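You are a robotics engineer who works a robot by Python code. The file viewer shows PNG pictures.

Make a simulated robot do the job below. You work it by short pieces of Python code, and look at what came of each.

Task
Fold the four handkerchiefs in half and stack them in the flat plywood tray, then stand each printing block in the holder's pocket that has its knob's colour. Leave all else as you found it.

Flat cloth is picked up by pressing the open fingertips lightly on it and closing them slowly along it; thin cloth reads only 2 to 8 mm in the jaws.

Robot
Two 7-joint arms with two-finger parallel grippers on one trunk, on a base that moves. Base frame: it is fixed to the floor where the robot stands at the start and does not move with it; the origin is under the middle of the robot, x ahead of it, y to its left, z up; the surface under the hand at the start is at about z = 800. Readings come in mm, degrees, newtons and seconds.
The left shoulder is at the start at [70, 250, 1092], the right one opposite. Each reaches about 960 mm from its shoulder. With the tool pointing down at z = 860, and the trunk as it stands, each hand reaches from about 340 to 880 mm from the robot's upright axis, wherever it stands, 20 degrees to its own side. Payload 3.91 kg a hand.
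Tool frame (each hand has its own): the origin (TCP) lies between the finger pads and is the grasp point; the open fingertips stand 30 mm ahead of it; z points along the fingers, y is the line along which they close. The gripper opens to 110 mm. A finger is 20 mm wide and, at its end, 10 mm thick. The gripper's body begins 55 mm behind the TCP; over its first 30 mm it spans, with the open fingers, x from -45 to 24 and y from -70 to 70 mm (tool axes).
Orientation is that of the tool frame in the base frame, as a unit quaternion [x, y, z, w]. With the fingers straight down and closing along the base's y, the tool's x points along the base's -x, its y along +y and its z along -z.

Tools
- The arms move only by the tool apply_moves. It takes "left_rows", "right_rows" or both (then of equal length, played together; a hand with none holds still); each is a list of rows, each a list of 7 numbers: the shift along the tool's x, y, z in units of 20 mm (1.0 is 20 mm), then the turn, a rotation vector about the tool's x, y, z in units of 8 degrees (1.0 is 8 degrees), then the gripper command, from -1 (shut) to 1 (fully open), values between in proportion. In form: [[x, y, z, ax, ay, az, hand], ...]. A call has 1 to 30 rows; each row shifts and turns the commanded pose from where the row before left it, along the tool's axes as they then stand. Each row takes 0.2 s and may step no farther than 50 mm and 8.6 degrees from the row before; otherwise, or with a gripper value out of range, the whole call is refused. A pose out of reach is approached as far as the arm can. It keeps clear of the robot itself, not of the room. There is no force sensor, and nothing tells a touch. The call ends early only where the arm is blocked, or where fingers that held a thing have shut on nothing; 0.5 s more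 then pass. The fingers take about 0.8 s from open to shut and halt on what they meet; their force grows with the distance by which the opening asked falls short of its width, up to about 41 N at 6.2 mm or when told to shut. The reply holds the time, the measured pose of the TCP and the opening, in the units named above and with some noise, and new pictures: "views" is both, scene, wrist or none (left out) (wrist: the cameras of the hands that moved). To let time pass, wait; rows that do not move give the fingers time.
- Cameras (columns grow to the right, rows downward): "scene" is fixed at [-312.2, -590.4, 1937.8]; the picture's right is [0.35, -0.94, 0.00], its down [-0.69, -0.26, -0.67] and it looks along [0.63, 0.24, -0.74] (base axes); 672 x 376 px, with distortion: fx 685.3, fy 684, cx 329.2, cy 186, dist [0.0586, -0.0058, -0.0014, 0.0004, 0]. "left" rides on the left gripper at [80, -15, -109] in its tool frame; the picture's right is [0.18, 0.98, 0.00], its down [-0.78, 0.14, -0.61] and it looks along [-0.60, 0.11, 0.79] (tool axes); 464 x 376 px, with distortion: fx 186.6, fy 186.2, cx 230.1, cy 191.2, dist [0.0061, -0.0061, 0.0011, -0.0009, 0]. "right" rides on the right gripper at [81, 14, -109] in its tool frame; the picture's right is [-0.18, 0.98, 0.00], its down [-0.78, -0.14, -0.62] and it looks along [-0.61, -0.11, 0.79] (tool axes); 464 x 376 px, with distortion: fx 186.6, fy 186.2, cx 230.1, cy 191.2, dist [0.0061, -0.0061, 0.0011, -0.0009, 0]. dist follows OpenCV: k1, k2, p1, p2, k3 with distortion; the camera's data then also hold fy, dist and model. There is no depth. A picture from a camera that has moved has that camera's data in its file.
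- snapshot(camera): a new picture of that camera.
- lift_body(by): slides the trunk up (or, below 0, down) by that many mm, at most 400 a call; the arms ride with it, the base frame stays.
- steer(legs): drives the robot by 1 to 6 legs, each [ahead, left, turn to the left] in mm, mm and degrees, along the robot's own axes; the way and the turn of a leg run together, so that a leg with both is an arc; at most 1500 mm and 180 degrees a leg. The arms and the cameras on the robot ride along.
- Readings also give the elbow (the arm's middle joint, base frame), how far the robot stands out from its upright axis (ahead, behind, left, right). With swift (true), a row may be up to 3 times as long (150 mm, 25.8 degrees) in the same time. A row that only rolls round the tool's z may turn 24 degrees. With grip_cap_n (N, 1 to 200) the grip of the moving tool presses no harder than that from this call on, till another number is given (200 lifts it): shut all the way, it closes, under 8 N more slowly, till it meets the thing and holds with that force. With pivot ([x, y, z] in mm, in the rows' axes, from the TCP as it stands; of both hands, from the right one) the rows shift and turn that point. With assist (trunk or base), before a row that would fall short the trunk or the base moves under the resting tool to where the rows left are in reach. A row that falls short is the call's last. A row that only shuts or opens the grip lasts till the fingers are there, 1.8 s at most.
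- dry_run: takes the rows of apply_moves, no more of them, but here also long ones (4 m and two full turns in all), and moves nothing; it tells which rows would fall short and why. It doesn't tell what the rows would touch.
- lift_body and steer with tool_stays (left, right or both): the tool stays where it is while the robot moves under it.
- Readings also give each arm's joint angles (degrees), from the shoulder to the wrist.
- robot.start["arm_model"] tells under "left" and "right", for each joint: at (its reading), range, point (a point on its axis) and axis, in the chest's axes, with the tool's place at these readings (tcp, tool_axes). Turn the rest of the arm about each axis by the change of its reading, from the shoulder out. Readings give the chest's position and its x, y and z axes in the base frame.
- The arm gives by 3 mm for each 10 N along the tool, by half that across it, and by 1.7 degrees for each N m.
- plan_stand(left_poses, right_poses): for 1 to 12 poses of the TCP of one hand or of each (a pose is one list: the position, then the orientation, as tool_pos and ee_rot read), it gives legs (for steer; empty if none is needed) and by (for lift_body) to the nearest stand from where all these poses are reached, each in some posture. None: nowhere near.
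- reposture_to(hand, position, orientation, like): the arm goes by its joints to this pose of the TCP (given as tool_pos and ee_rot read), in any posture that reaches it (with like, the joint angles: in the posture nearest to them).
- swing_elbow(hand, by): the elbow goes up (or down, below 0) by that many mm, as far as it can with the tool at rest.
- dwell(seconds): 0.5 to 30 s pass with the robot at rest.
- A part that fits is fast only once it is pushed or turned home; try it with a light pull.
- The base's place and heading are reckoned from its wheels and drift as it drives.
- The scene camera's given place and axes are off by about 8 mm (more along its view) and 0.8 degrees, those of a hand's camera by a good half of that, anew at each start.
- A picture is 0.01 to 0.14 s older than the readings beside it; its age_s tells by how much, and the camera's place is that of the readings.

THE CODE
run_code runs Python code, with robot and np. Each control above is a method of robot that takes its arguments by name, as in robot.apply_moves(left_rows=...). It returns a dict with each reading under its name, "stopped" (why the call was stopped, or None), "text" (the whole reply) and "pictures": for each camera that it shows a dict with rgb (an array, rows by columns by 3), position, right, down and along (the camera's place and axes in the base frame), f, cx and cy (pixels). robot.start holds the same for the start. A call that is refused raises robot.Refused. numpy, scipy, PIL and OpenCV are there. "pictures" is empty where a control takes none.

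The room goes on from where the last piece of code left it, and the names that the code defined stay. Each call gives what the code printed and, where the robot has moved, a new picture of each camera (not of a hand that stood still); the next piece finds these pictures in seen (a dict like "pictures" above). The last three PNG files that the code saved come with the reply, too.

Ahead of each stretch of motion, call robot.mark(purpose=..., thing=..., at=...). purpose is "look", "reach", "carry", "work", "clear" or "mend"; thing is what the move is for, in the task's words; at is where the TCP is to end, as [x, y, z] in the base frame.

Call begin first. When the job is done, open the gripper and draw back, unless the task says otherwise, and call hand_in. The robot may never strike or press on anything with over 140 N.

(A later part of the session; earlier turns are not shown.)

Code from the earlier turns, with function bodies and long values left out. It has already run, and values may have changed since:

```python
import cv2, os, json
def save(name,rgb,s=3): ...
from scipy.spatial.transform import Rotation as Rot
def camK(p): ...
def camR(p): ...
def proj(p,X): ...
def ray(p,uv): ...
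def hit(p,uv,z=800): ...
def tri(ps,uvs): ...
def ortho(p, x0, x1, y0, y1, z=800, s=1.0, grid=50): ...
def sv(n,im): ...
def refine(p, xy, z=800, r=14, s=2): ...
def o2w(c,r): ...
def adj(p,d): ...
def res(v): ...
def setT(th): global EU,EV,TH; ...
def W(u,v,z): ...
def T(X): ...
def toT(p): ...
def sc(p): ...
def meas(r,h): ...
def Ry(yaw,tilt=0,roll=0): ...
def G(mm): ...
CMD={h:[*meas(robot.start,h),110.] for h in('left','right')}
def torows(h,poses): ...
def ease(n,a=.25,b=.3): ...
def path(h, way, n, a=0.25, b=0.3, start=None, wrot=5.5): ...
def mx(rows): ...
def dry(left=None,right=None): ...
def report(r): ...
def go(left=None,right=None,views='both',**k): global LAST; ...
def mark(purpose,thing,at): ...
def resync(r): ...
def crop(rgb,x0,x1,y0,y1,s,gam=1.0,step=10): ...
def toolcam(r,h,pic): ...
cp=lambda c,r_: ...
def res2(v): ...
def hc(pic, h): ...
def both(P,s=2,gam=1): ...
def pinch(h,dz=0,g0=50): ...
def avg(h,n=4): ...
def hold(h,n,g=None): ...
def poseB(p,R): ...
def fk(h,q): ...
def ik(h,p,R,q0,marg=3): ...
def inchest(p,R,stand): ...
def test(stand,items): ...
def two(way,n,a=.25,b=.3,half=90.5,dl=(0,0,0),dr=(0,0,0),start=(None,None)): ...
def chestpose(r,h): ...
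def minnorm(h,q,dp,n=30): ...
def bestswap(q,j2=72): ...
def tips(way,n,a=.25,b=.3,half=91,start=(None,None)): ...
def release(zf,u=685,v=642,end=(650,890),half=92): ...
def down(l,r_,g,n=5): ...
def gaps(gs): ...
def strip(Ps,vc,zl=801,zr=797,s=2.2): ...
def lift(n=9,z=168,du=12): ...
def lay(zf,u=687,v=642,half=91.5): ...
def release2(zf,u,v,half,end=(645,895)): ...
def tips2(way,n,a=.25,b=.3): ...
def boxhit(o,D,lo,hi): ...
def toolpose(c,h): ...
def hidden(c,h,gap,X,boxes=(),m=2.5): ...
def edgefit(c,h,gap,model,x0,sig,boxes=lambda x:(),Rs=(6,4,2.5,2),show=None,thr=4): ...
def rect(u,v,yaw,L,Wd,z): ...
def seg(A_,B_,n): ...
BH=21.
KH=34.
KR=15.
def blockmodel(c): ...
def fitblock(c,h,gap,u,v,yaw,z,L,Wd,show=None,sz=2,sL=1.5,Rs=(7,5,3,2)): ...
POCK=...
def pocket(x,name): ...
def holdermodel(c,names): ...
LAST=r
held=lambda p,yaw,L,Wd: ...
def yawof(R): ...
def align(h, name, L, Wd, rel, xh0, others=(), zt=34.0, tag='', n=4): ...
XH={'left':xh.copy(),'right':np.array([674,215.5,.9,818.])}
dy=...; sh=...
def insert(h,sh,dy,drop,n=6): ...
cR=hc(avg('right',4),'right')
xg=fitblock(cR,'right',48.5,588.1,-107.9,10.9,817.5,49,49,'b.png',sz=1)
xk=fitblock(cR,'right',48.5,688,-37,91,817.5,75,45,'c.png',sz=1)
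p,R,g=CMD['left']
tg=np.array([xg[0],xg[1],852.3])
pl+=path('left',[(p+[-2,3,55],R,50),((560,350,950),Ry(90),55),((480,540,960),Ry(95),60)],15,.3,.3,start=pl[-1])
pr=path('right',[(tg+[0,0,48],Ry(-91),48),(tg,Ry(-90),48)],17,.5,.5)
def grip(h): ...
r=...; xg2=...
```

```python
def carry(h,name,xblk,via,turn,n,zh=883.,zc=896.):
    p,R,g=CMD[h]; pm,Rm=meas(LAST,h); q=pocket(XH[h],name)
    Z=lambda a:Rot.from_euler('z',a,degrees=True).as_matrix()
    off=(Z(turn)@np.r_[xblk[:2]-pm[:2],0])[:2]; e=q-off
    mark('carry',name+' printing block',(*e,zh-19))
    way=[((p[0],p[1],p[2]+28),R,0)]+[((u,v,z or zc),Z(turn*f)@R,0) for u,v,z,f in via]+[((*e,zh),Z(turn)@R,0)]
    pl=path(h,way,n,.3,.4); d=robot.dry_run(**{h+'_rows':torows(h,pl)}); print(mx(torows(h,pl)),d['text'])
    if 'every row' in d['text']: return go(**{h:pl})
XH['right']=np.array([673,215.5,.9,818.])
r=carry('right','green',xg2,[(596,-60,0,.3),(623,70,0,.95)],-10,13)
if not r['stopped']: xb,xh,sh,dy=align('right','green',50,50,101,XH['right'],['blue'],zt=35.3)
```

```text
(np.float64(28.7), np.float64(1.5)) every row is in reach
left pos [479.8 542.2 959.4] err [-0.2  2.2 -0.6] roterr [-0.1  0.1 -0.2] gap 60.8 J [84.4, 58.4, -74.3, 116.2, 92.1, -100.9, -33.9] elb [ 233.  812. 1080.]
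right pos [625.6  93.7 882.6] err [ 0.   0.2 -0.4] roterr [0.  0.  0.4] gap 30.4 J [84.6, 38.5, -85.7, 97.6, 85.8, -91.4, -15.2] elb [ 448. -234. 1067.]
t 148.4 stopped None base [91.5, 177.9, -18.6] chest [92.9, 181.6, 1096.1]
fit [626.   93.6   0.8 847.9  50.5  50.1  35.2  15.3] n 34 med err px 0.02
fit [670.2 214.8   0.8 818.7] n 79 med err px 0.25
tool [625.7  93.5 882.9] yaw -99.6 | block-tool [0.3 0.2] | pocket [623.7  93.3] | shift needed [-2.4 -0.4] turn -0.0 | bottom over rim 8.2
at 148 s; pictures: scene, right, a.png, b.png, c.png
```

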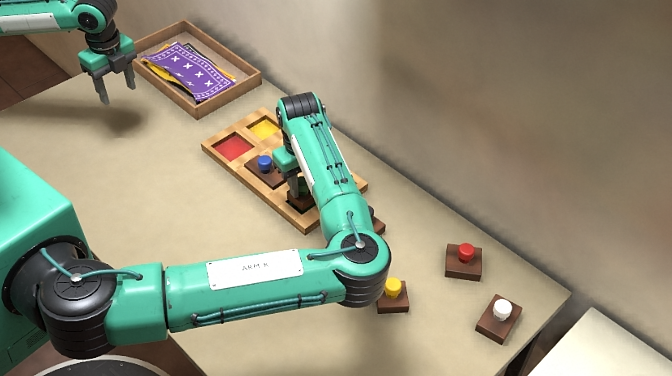

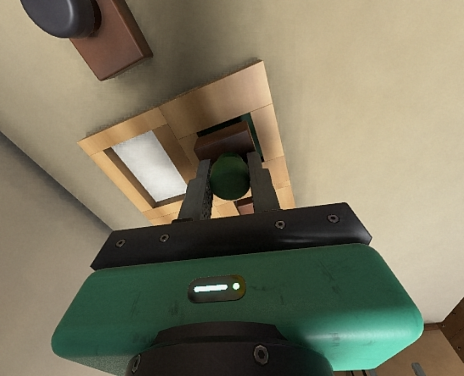

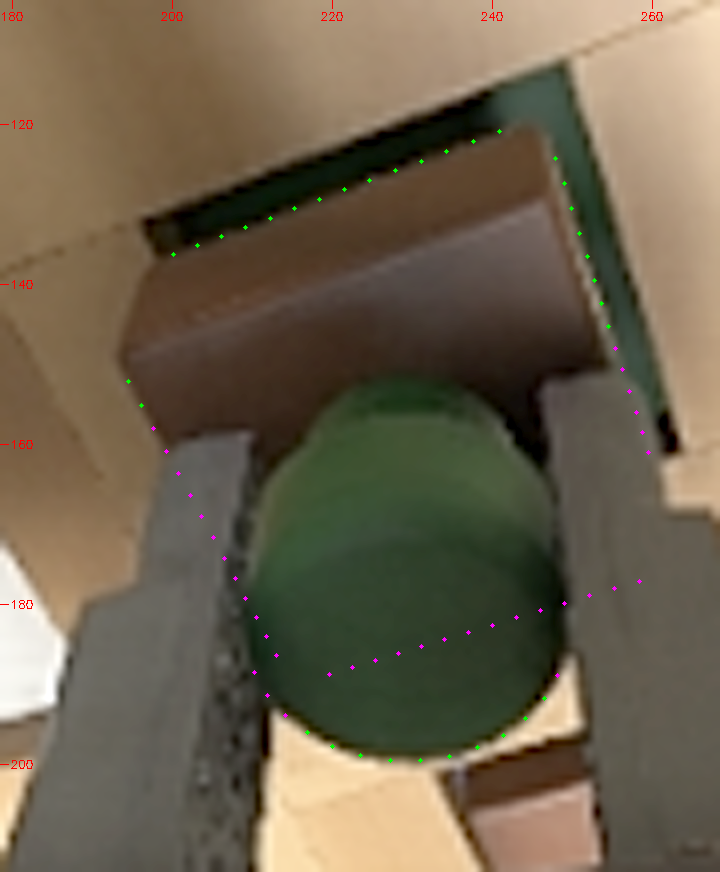

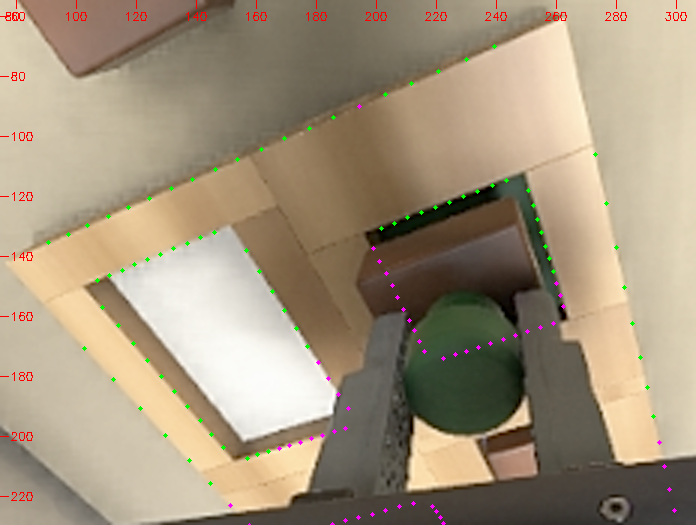

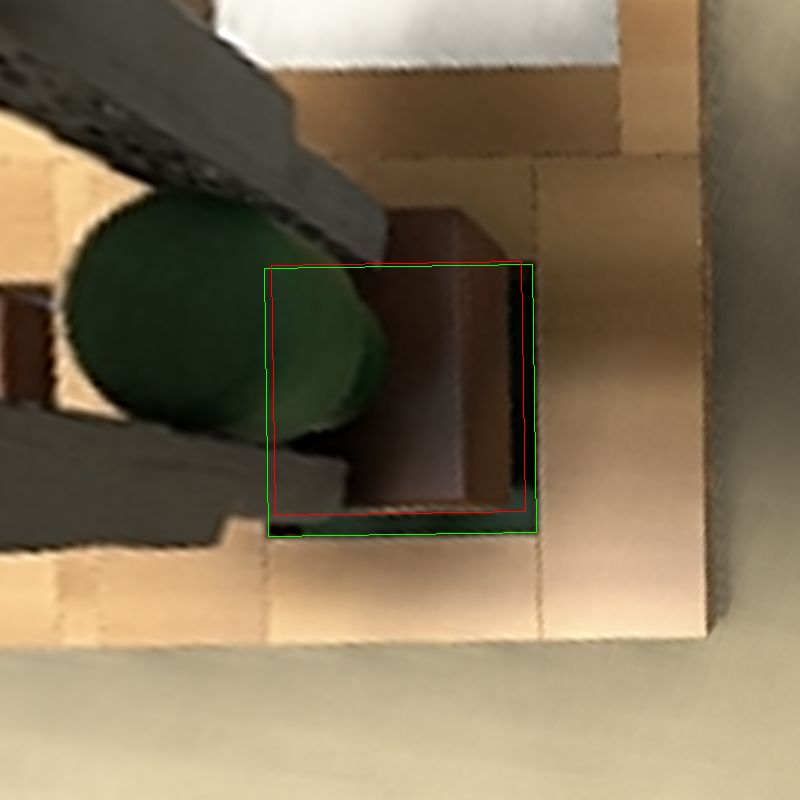

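```python
XH['right']=xh.copy()
def leave(h,name,tgt,yaw,n,via=(),zh=893.,g=48):
    p,R,_=CMD[h]; y0=yawof(R); y0=y0-360 if y0>90 and h=='right' else y0
    pl=[(p+[0,0,2.5],R,39),(p+[0,0,5],R,g)]
    mark('reach',name+' printing block',(*tgt,zh))
    way=[(p+[0,0,42],R,g)]+[((u,v,z),Ry(y0+(yaw-y0)*f),g) for u,v,z,f in via]+[((*tgt,zh),Ry(yaw),g)]
    pl+=path(h,way,n,.3,.4,start=pl[-1]); d=robot.dry_run(**{h+'_rows':torows(h,pl)}); print(mx(torows(h,pl)),d['text'])
    if 'every row' in d['text']: return go(**{h:pl})
z0=meas(LAST,'right')[0][2]
r=insert('right',sh+[0,-.2],dy,21.5)
if z0-meas(r,'right')[0][2]>17.5 and not r['stopped']:
    r=leave('right','black',(686.5,-38),-90,10,[(665,10,910,.6)])
    c=hc(avg('right',4),'right'); xk=fitblock(c,'right',48.5,*xk[:6],'b.png',sz=1); print(toolpose(c,'right')[0])
```

```text
left pos [479.5 542.1 959.6] err [-0.5  2.1 -0.4] roterr [-0.1  0.1 -0.2] gap 60.8 J [84.4, 58.4, -74.3, 116.2, 92.1, -100.9, -33.9] elb [ 233.  812. 1080.]
right pos [623.3  92.1 863. ] err [ 0.  -0.8  1.5] roterr [0.1 0.1 0.3] gap 30.4 J [82.8, 38.8, -86.2, 97.8, 84.3, -89.8, -15.2] elb [ 446. -237. 1057.]
t 149.9 stopped None base [91.5, 177.9, -18.6] chest [92.5, 181.8, 1096.2]
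went down 19.6 of 21.5
(np.float64(31.5), np.float64(1.7)) every row is in reach
left pos [479.8 541.7 959.5] err [-0.2  1.7 -0.5] roterr [-0.1  0.1 -0.2] gap 60.8 J [84.3, 58.4, -74.4, 116.3, 92.0, -100.8, -33.9] elb [ 232.  812. 1081.]
right pos [686.8 -38.4 892.9] err [ 0.3 -0.4 -0.1] roterr [-0.1  0.2 -0. ] gap 48.4 J [84.6, 48.0, -83.7, 87.8, 86.1, -92.2, -44.2] elb [ 411. -289. 1073.]
t 153.0 stopped None base [91.5, 177.9, -18.6] chest [92.7, 181.1, 1097.3]
fit [686.3 -37.3  91.6 818.   76.8  46.1  33.8  15.4] n 62 med err px 0.07
[686.73 -38.68 892.91]
at 153 s; pictures: scene, right, a.png, b.png
```

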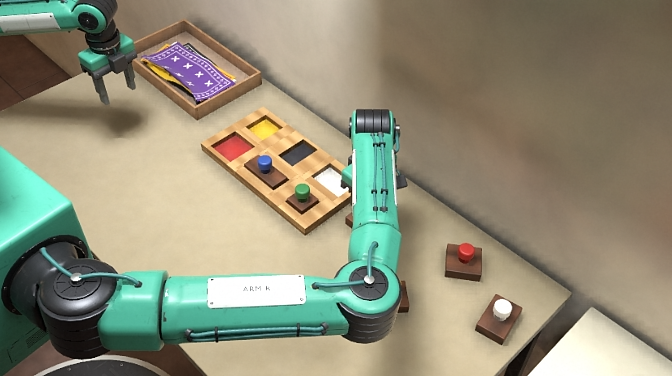

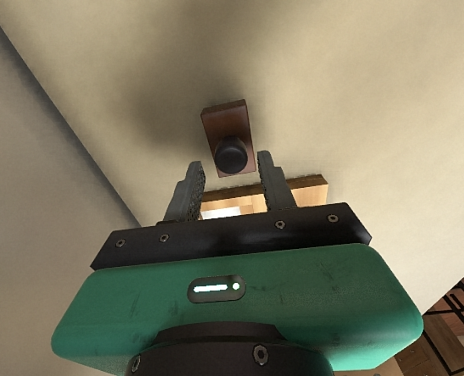

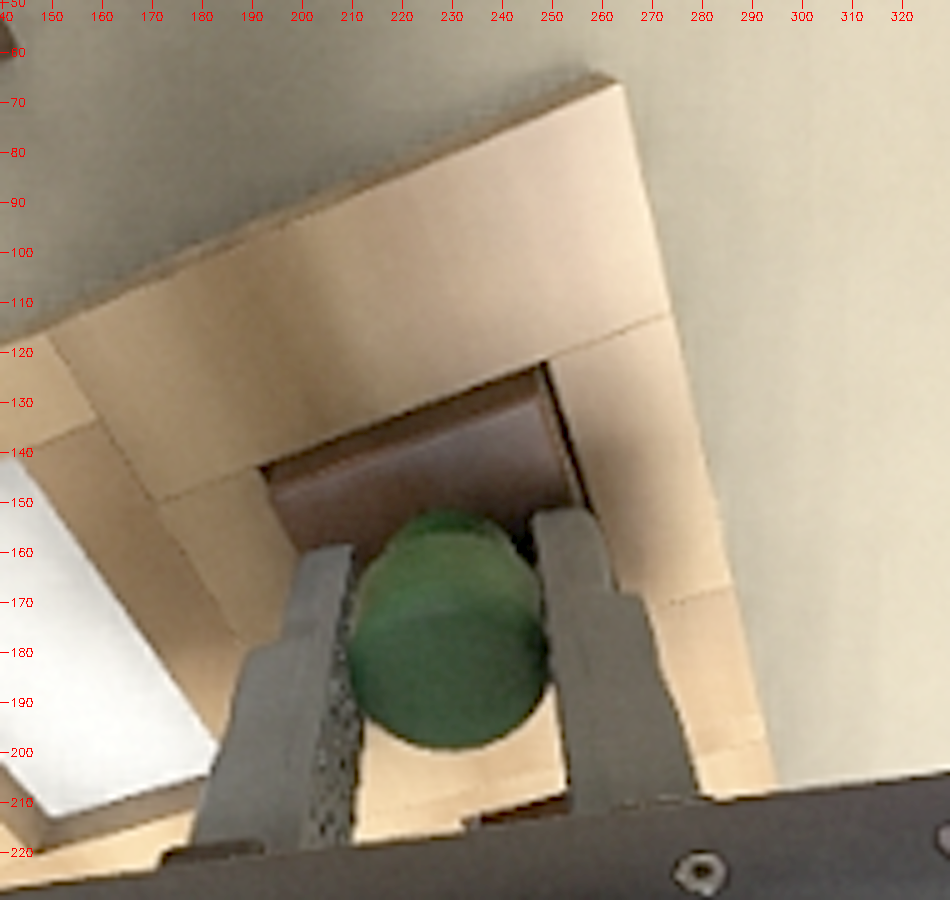

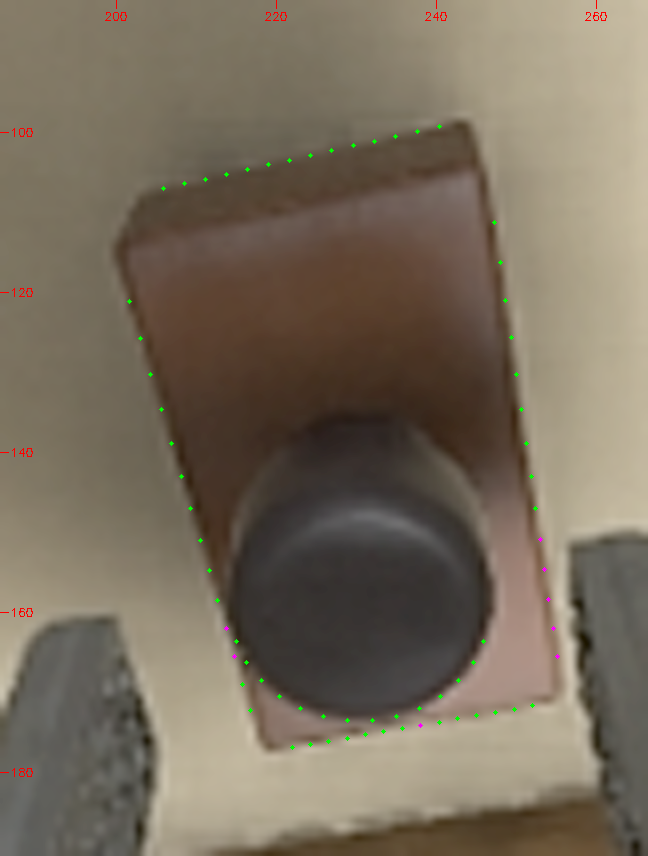

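```python
def pick(h,name,x,dz=35.,n=4):
    p,R,g=CMD[h]; e=meas(LAST,h)[0]-p; tg=np.array([x[0],x[1],x[3]+dz]); t=tg-e
    mark('reach',name+' printing block',tg)
    r=go(**{h:path(h,[(t,R,g)],n,.3,.6)+[(t,R,0)]*2})
    ok=(not r['stopped']) and 28<r[h+'_finger_gap']<33
    c=hc(avg(h,3),h); x2=fitblock(c,h,r[h+'_finger_gap'],*x[:6],None,sz=.5,sL=.5,Rs=(4,3,2)); print('tool',toolpose(c,h)[0].round(1))
    return ok,x2
ok,xk2=pick('right','black',xk)
if ok:
    r=carry('right','black',xk2,[(700,10,0,.2),(718,190,0,.95)],-90.8,17)
    if r and not r['stopped']: xb,xh,sh,dy=align('right','black',76.5,46,181.6,XH['right'],['blue','green'],zt=35)
```

```text
left pos [479.8 541.7 959.5] err [-0.2  1.7 -0.5] roterr [-0.1  0.1 -0.2] gap 60.8 J [84.3, 58.5, -74.4, 116.3, 92.0, -100.8, -33.9] elb [ 232.  812. 1081.]
right pos [685.7 -36.6 852.9] err [-0.3  0.2 -0.2] roterr [-0.1  0.2 -0.1] gap 30.5 J [81.0, 47.7, -84.2, 87.5, 84.0, -88.9, -44.2] elb [ 410. -289. 1055.]
t 155.1 stopped None base [91.5, 177.9, -18.6] chest [92.7, 181.0, 1097.3]
fit [686.  -36.8  91.7 818.2  77.2  46.1  34.4  15.1] n 38 med err px 0.02
tool [685.7 -36.9 853. ]
(np.float64(24.6), np.float64(7.7)) every row is in reach
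left pos [479.7 542.6 959.3] err [-0.3  2.6 -0.7] roterr [-0.1  0.1 -0.2] gap 60.8 J [84.9, 58.4, -74.0, 116.2, 92.6, -101.5, -33.8] elb [ 234.  812. 1076.]
right pos [718.  216.9 882.7] err [-0.6  1.1 -0.3] roterr [-0.4  0.2  0.1] gap 30.5 J [84.4, 15.6, -82.3, 67.0, 82.3, -93.7, 57.8] elb [ 497.  -83. 1055.]
t 159.0 stopped None base [91.5, 177.9, -18.6] chest [93.4, 181.8, 1090.5]
fit [716.7 216.3 360.9 848.6  78.7  46.1  35.1  15.5] n 37 med err px 0.03
fit [671.4 213.1   0.7 818.7] n 132 med err px 0.26
tool [718.4 216.8 882.5] yaw 179.3 | block-tool [-1.7 -0.6] | pocket [719.7 213.7] | shift needed [ 3.  -2.6] turn -0.2 | bottom over rim 8.9
at 159 s; pictures: scene, right, a.png, b.png, c.png
```

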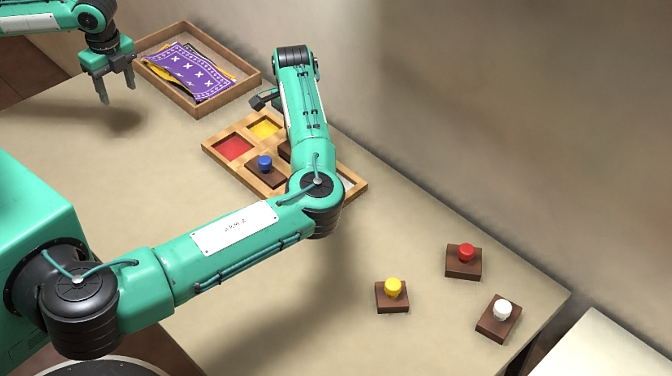

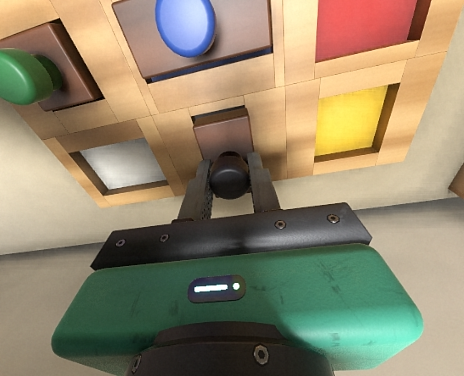

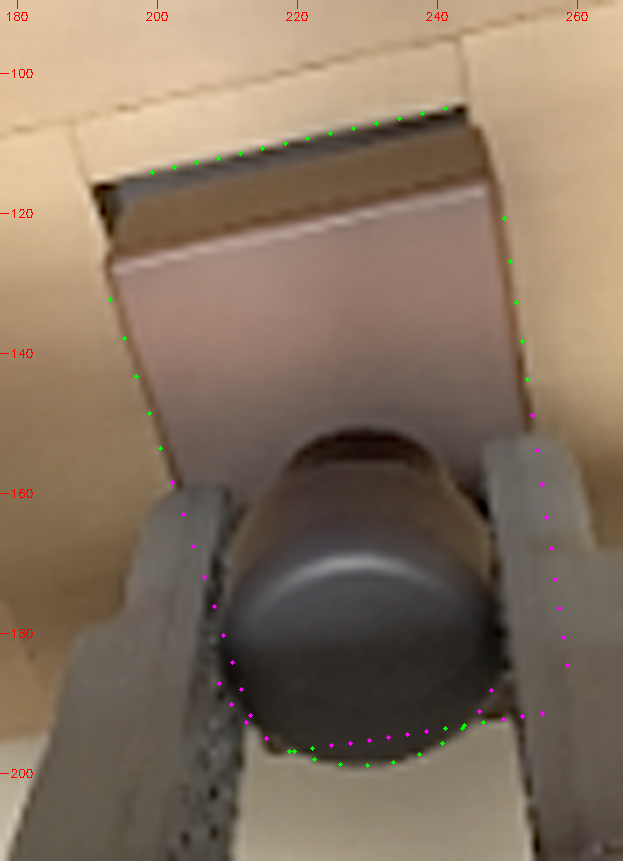

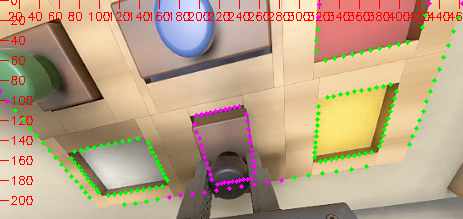

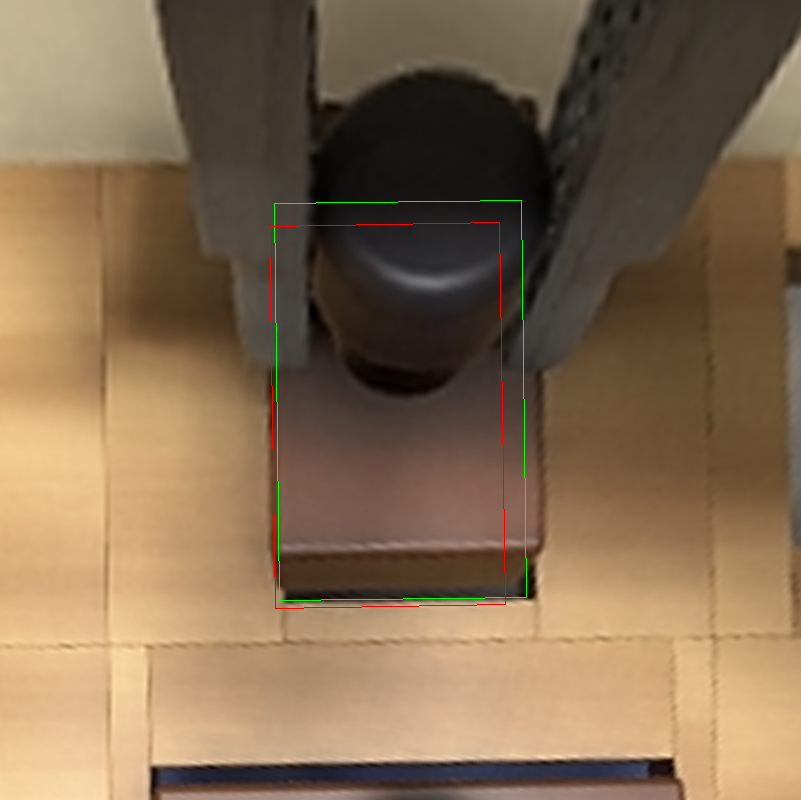

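```python
XH['right']=np.array([671.4,212.3,.8,818.7])
z0=meas(LAST,'right')[0][2]
r=insert('right',np.array([1.2,-3.7]),-.2,21.5)
print(z0-meas(r,'right')[0][2])
if z0-meas(r,'right')[0][2]>17.5 and not r['stopped']:
    r=leave('right','yellow',(589,-201),-136,16,[(700,130,918,.2),(620,-120,918,.85)])
    c=hc(avg('right',4),'right'); xy_=fitblock(c,'right',48.5,589.5,-201,47.5,818,60,60,'b.png',sz=1,Rs=(8,5,3,2)); print(toolpose(c,'right')[0])
```

```text
left pos [479.4 542.5 959.5] err [-0.6  2.5 -0.5] roterr [-0.1  0.1 -0.2] gap 60.8 J [84.9, 58.4, -74.0, 116.2, 92.6, -101.5, -33.8] elb [ 234.  812. 1076.]
right pos [720.1 212.6 863.1] err [0.3 0.5 1.6] roterr [-0.3  0.2  0.3] gap 30.5 J [82.8, 15.8, -82.5, 66.4, 81.3, -92.4, 56.9] elb [ 495.  -85. 1045.]
t 160.5 stopped None base [91.5, 177.9, -18.6] chest [92.9, 181.8, 1090.6]
went down 19.6 of 21.5
19.600000000000023
(np.float64(47.0), np.float64(4.5)) every row is in reach
left pos [479.9 541.5 959.5] err [-0.1  1.5 -0.5] roterr [ 0.   0.  -0.2] gap 60.8 J [84.7, 58.3, -74.0, 116.0, 92.5, -101.4, -33.9] elb [ 234.  812. 1076.]
right pos [ 589.5 -201.5  892.7] err [ 0.5 -0.5 -0.3] roterr [0.  0.  0.2] gap 47.5 J [80.7, 73.4, -79.7, 102.8, 87.6, -91.8, -8.8] elb [ 272. -399. 1074.]
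t 164.5 stopped None base [91.5, 177.9, -18.6] chest [91.9, 180.6, 1091.1]
fit [ 593.5 -201.9   50.3  818.2   60.6   60.5   34.3   15.5] n 55 med err px 0.02
[ 589.47 -201.52  892.82]
at 165 s; pictures: scene, right, a.png, b.png
```

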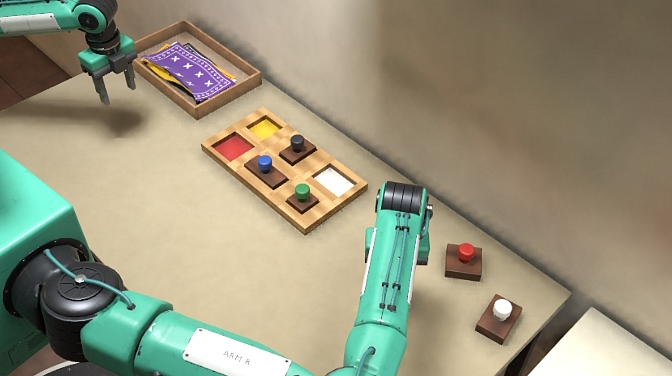

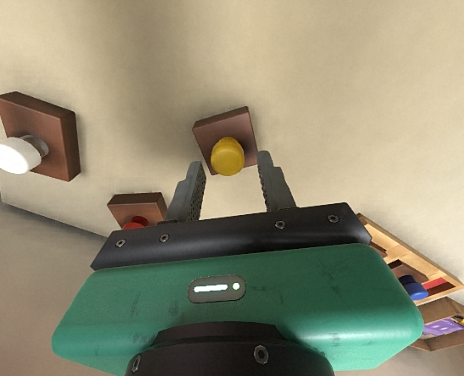

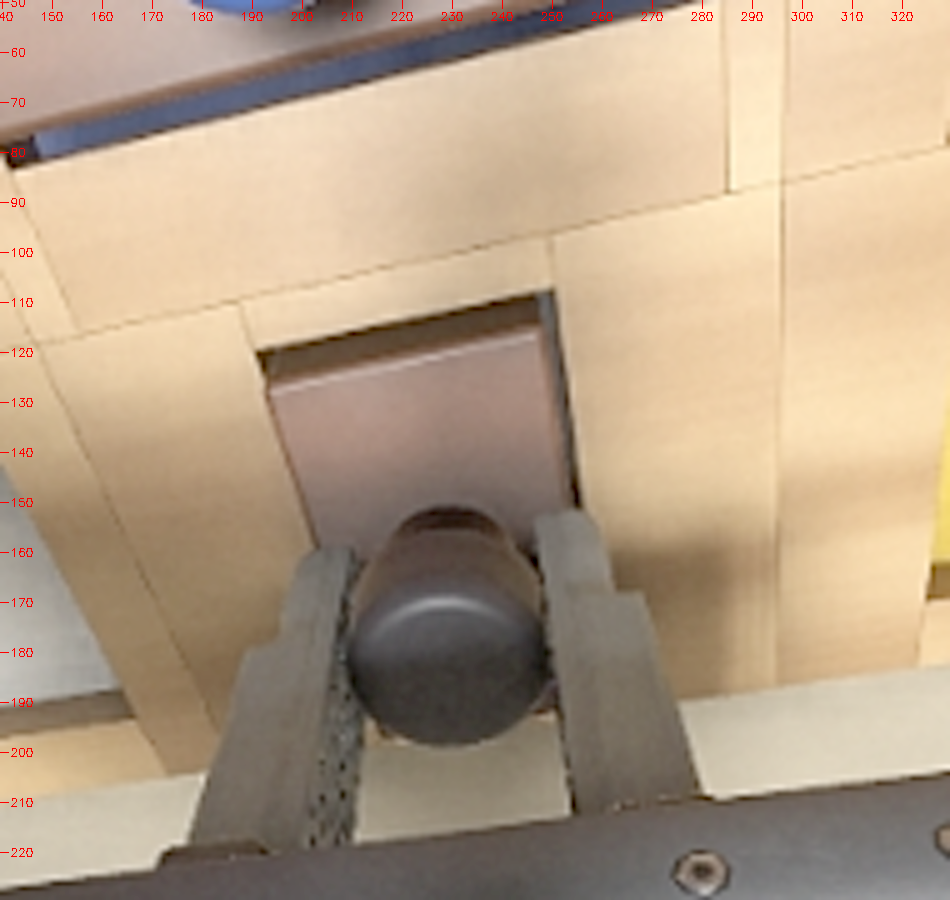

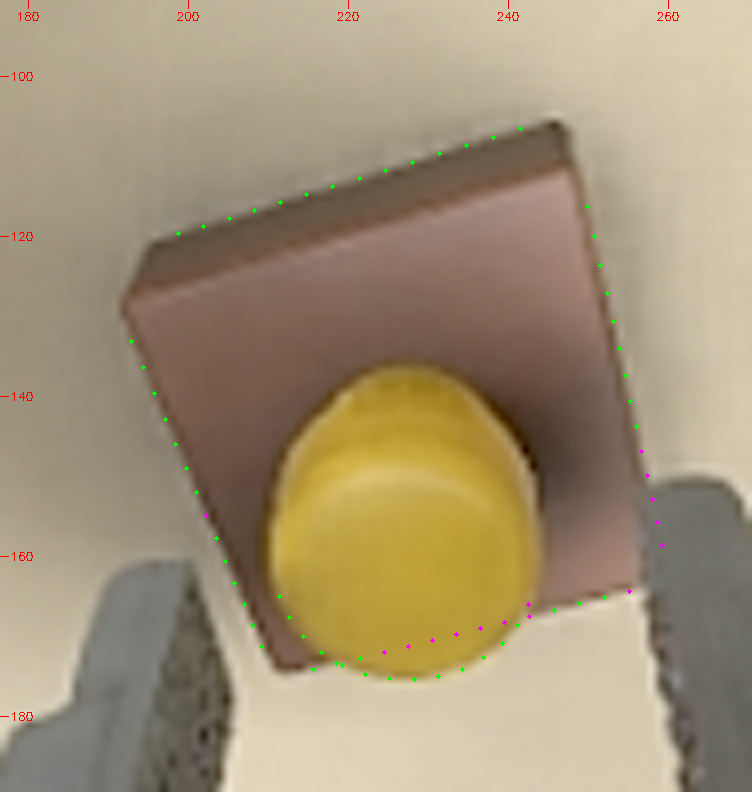

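```python
def inhand(h,x):
    c=hc(avg(h,2),h); p,R=toolpose(c,h); return R.T@(np.array([x[0],x[1],x[3]])-p), x[2]-yawof(R)
def align2(h,name,L,Wd,IH,xh0,others):
    c=hc(avg(h,5),h); p,R=toolpose(c,h); gap=LAST[h+'_finger_gap']; b=p+R@IH[0]; yw=yawof(R)+IH[1]
    kb=lambda x:[((x[0],x[1],np.degrees(np.arctan2(x[1]-c['position'][1],x[0]-c['position'][0]))),[-14,-17,x[3]+1],[10,17,x[3]+KH-5])]
    xb=edgefit(c,h,gap,blockmodel(c),[b[0],b[1],yw,b[2],L,Wd,KH+.4,KR+.3],[1,1,1,.3,.3,.3,.3,.3],kb,(1.3,1.2),'a.png')
    print('moved in hand',(xb[:2]-b[:2]).round(1),round(xb[2]-yw,1))
    bx=[((xb[0],xb[1],xb[2]),[-L/2-1,-Wd/2-1,xb[3]-BH-1],[L/2+1,Wd/2+1,xb[3]+1]),((xb[0],xb[1],0),[-17,-17,xb[3]],[17,17,xb[3]+36])]
    for o in others:
        q=pocket(xh0,o); a,bb=POCK[o][2:]
        bx+=[((q[0],q[1],xh0[2]),[-a/2-3,-bb/2-3,xh0[3]-5],[a/2+3,bb/2+3,xh0[3]+11]),((q[0],q[1],0),[-17,-17,xh0[3]],[17,17,xh0[3]+46])]
    xh=edgefit(c,h,gap,holdermodel(c,[k for k in POCK if k not in others]),xh0,[20,20,2,2],boxes=lambda x:bx,Rs=(6,4,3,2),show='b.png')
    q=pocket(xh,name); dyaw=(xh[2]-xb[2]+45)%90-45
    print('tool',p.round(1),'yaw',round(yawof(R),1),'| block',xb[:2].round(1),'| pocket',q.round(1),'| shift needed',(q-xb[:2]).round(1),'turn',round(dyaw,1),'| bottom over rim',round(xb[3]-BH-xh[3],1))
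    S=7; im=ortho(c,q[0]-65,q[0]+65,q[1]-65,q[1]+65,xh[3],S,0)
    for rr,col in((rect(*q,xh[2],*POCK[name][2:],0),(0,255,0)),(rect(*xb[:3],L,Wd,0),(255,0,0))):
        cv2.polylines(im,[np.c_[(q[1]+65-rr[:,1])*S,(q[0]+65-rr[:,0])*S].round().astype(np.int32)],True,col,1)
    sv('c.png',im)
    return xb,xh,q-xb[:2],dyaw
ok,xy2=pick('right','yellow',xy_)
if ok:
    IH=inhand('right',xy2)
    r=carry('right','yellow',xy2,[(615,-110,918,.2),(650,40,936,.5),(700,250,936,.95),(716,325,912,1)],.8-xy2[2]+90,21)
    if r and not r['stopped']: xb,xh,sh,dy=align2('right','yellow',60.5,60.5,IH,XH['right'],['blue','green','black'])
```

```text
left pos [479.9 541.5 959.6] err [-0.1  1.5 -0.4] roterr [-0.1  0.1 -0.2] gap 60.8 J [84.8, 58.3, -74.0, 116.0, 92.5, -101.4, -33.9] elb [ 234.  812. 1076.]
right pos [ 593.5 -202.   853.7] err [ 0.5 -0.6  0.2] roterr [0.  0.  0.2] gap 30.5 J [77.0, 72.7, -80.9, 101.5, 85.5, -87.4, -9.3] elb [ 275. -397. 1064.]
t 166.4 stopped None base [91.5, 177.9, -18.6] chest [91.9, 180.7, 1091.1]
fit [ 593.6 -202.5   50.3  818.5   61.2   60.4   34.6   15. ] n 36 med err px 0.03
tool [ 593.6 -202.2  853.7]
(np.float64(42.5), np.float64(3.3)) every row is in reach
left pos [479.8 542.7 959.2] err [-0.2  2.7 -0.8] roterr [-0.1  0.1 -0.2] gap 60.8 J [84.9, 58.3, -73.8, 116.2, 92.6, -101.6, -33.7] elb [ 234.  812. 1076.]
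right pos [718.4 333.8 882.6] err [ 0.7 -0.3 -0.4] roterr [-0.1 -0.1  0. ] gap 30.5 J [85.9, -1.2, -83.6, 49.4, 82.5, -92.1, -27.9] elb [ 494.   34. 1064.]
t 171.7 stopped None base [91.5, 177.9, -18.6] chest [93.7, 182.5, 1090.1]
fit [718.3 332.9  90.4 847.7  60.6  60.3  34.5  15.4] n 34 med err px 0.1
moved in hand [-0.3 -0.5] -0.3
fit [669.9 212.4   0.7 819.6] n 81 med err px 0.22
tool [718.4 333.6 882.9] yaw -95.5 | block [718.3 332.9] | pocket [716.6 333.8] | shift needed [-1.7  0.9] turn 0.4 | bottom over rim 7.1
at 172 s; pictures: scene, right, a.png, b.png, c.png
```

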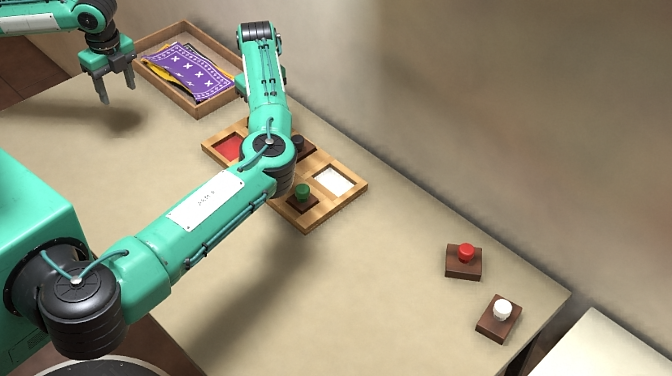

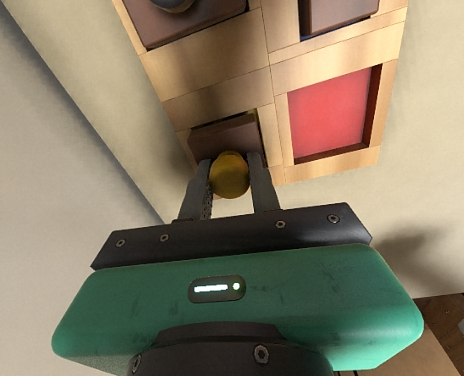

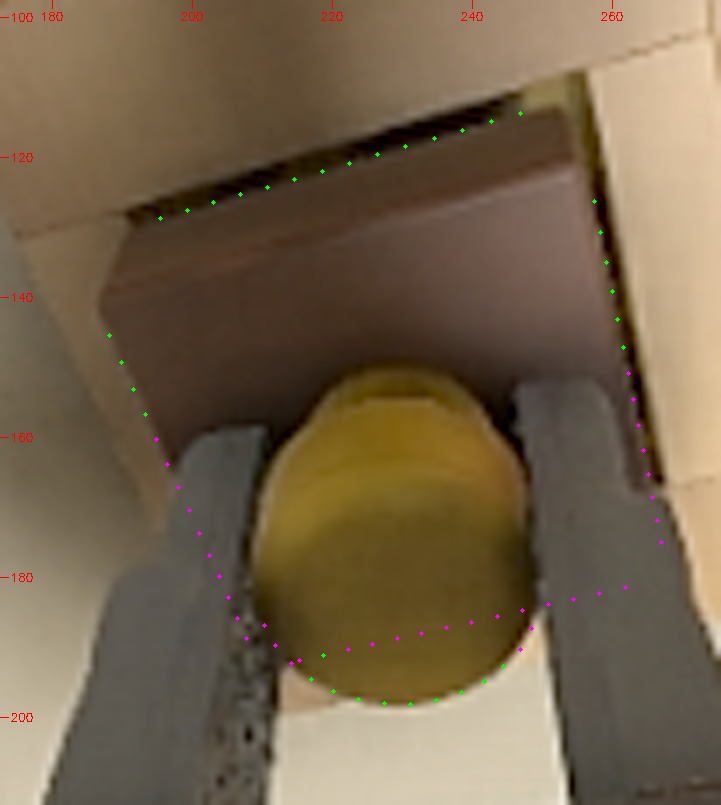

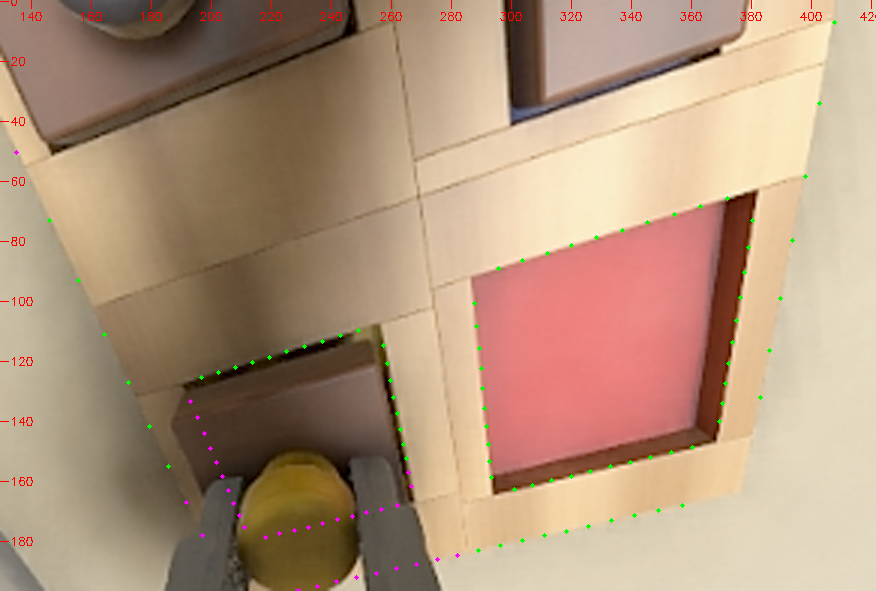

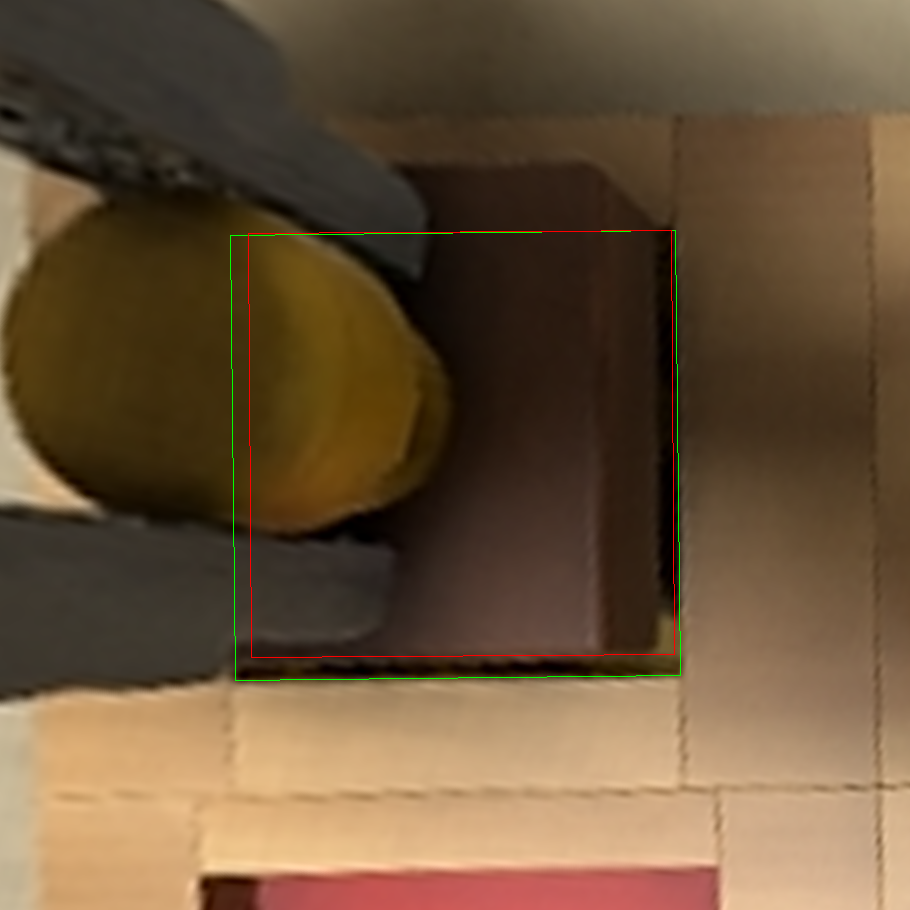

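```python
XH['right']=xh.copy()
z0=meas(LAST,'right')[0][2]
r=insert('right',np.array([-1.6,.7]),.3,20.5)
if z0-meas(r,'right')[0][2]>16.5 and not r['stopped']:
    r=leave('right','white',(707,-376),-168,23,[(705,270,920,.08),(685,-100,920,.6),(700,-330,912,.95)])
    c=hc(avg('right',4),'right'); xw=fitblock(c,'right',48.5,707,-376,12.5,818.5,85,56,'b.png',sz=1,Rs=(8,5,3,2)); print(toolpose(c,'right')[0])
```

```text
left pos [479.5 542.6 959.4] err [-0.5  2.6 -0.6] roterr [-0.1  0.1 -0.2] gap 60.8 J [84.9, 58.3, -73.8, 116.2, 92.6, -101.6, -33.7] elb [ 234.  812. 1076.]
right pos [716.4 334.6 863.6] err [ 0.4 -0.1  1.1] roterr [ 0.  -0.2  0.1] gap 30.5 J [84.3, -1.2, -83.9, 49.6, 81.4, -90.8, -28.1] elb [ 493.   34. 1053.]
t 173.1 stopped None base [91.5, 177.9, -18.6] chest [93.5, 182.5, 1090.2]
went down 19.0 of 20.5
(np.float64(45.2), np.float64(4.9)) every row is in reach
left pos [479.7 541.2 959.9] err [-0.3  1.2 -0.1] roterr [ 0.   0.  -0.2] gap 60.8 J [84.7, 58.3, -73.9, 116.1, 92.5, -101.5, -33.9] elb [ 234.  812. 1076.]
right pos [ 707.7 -375.7  894. ] err [0.7 0.3 1. ] roterr [-0.1  0.3  0.3] gap 48.5 J [82.7, 63.1, -78.0, 58.4, 84.2, -92.9, -11.2] elb [ 334. -362. 1070.]
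t 179.2 stopped None base [91.5, 177.9, -18.6] chest [92.0, 180.5, 1091.4]
fit [ 707.8 -374.9   11.8  818.4   84.2   56.4   34.5   15.2] n 64 med err px 0.02
[ 707.95 -375.99  894.  ]
at 179 s; pictures: scene, right, a.png, b.png
```

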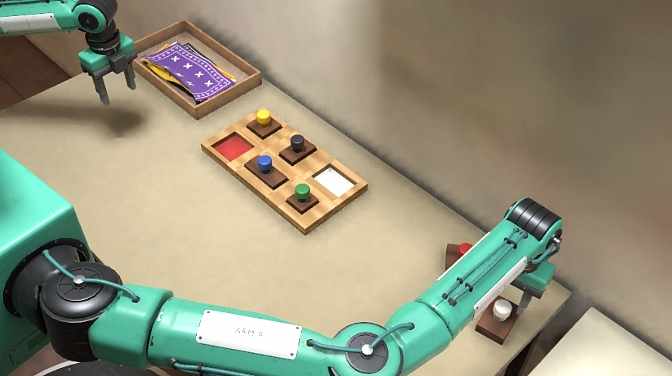

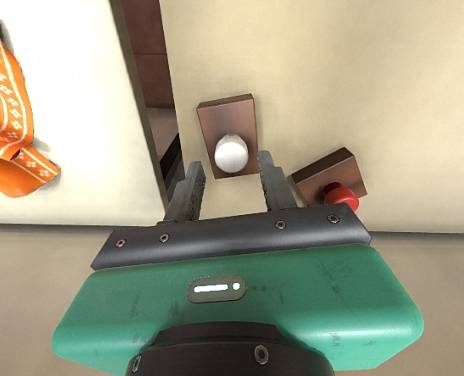

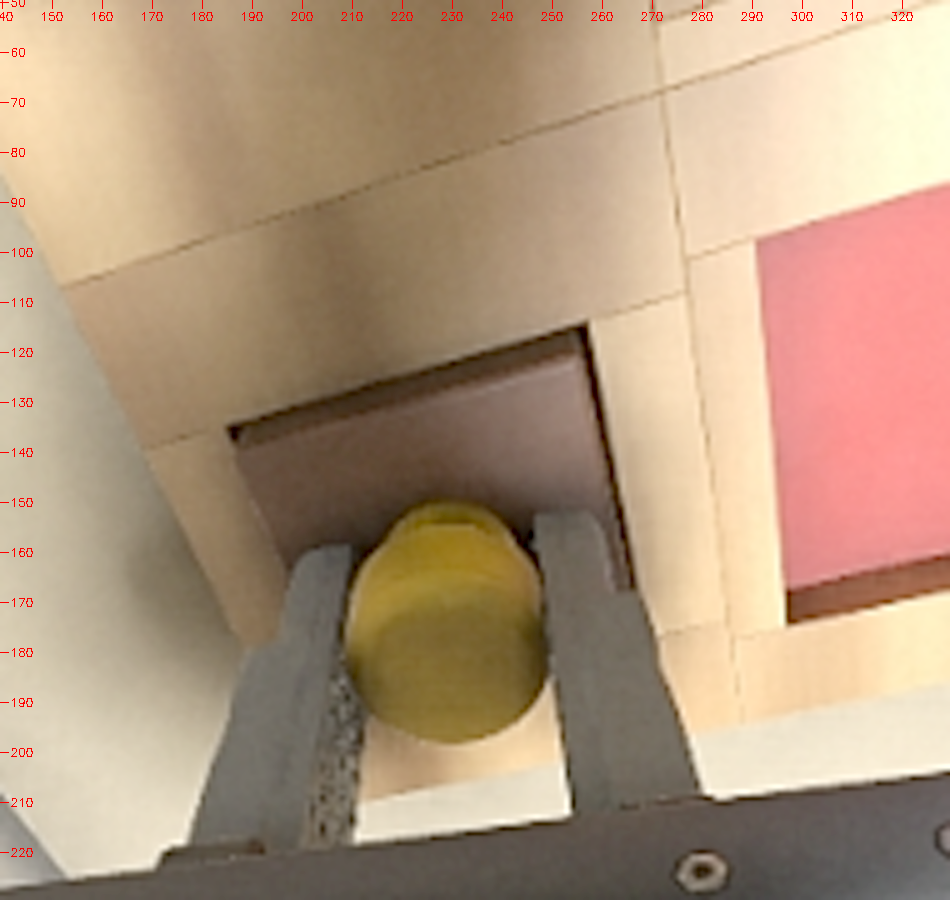

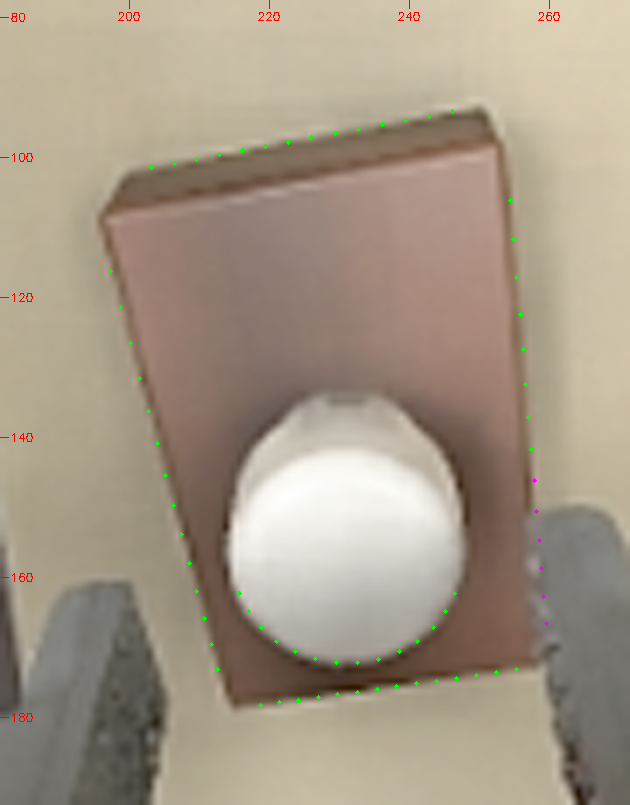

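```python
XH['right']=np.array([670.5,214.3,.8,818.7])
ok,xw2=pick('right','white',xw)
if ok:
    IH=inhand('right',xw2)
    r=carry('right','white',xw2,[(682,-310,0,.1),(678,-220,0,.3),(717,50,0,.95)],90.8-xw2[2],20)
    if r and not r['stopped']: xb,xh,sh,dy=align2('right','white',84.5,56.3,IH,XH['right'],['blue','green','black','yellow'])
```

```text
left pos [479.8 541.1 959.9] err [-0.2  1.1 -0.1] roterr [ 0.   0.  -0.2] gap 60.8 J [84.8, 58.3, -73.8, 116.0, 92.6, -101.6, -33.9] elb [ 234.  812. 1076.]
right pos [ 707.9 -375.4  853. ] err [ 0.8 -0.2  0.6] roterr [-0.3  0.4  0.3] gap 30.6 J [80.3, 62.8, -80.9, 57.8, 85.9, -88.2, -11.3] elb [ 335. -361. 1060.]
t 181.0 stopped None base [91.5, 177.9, -18.6] chest [92.1, 180.2, 1090.2]
fit [ 708.2 -375.7   11.7  818.7   84.6   56.3   34.6   15.3] n 40 med err px 0.05
tool [ 708.4 -375.6  853.1]
(np.float64(38.2), np.float64(6.4)) every row is in reach
left pos [479.9 542.3 959.3] err [-0.1  2.3 -0.7] roterr [-0.1  0.1 -0.2] gap 60.8 J [84.9, 58.3, -73.7, 116.1, 92.7, -101.7, -33.8] elb [ 234.  812. 1075.]
right pos [720.3  93.8 883.1] err [ 0.2 -0.1  0.1] roterr [-0.2  0.1  0. ] gap 30.6 J [84.6, 30.5, -83.0, 76.4, 84.3, -93.1, -39.4] elb [ 472. -184. 1058.]
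t 186.1 stopped None base [91.5, 177.9, -18.6] chest [93.1, 181.5, 1088.8]
fit [720.6  93.5  90.4 848.8  84.7  56.2  34.4  15.3] n 41 med err px 0.08
moved in hand [-0.  -0.1] -0.2
fit [669.8 215.    0.8 818.8] n 37 med err px 0.01
tool [720.6  93.8 883.1] yaw -88.8 | block [720.6  93.5] | pocket [719.8  94.9] | shift needed [-0.8  1.4] turn 0.4 | bottom over rim 9.0
at 186 s; pictures: scene, right, a.png, b.png, c.png
```

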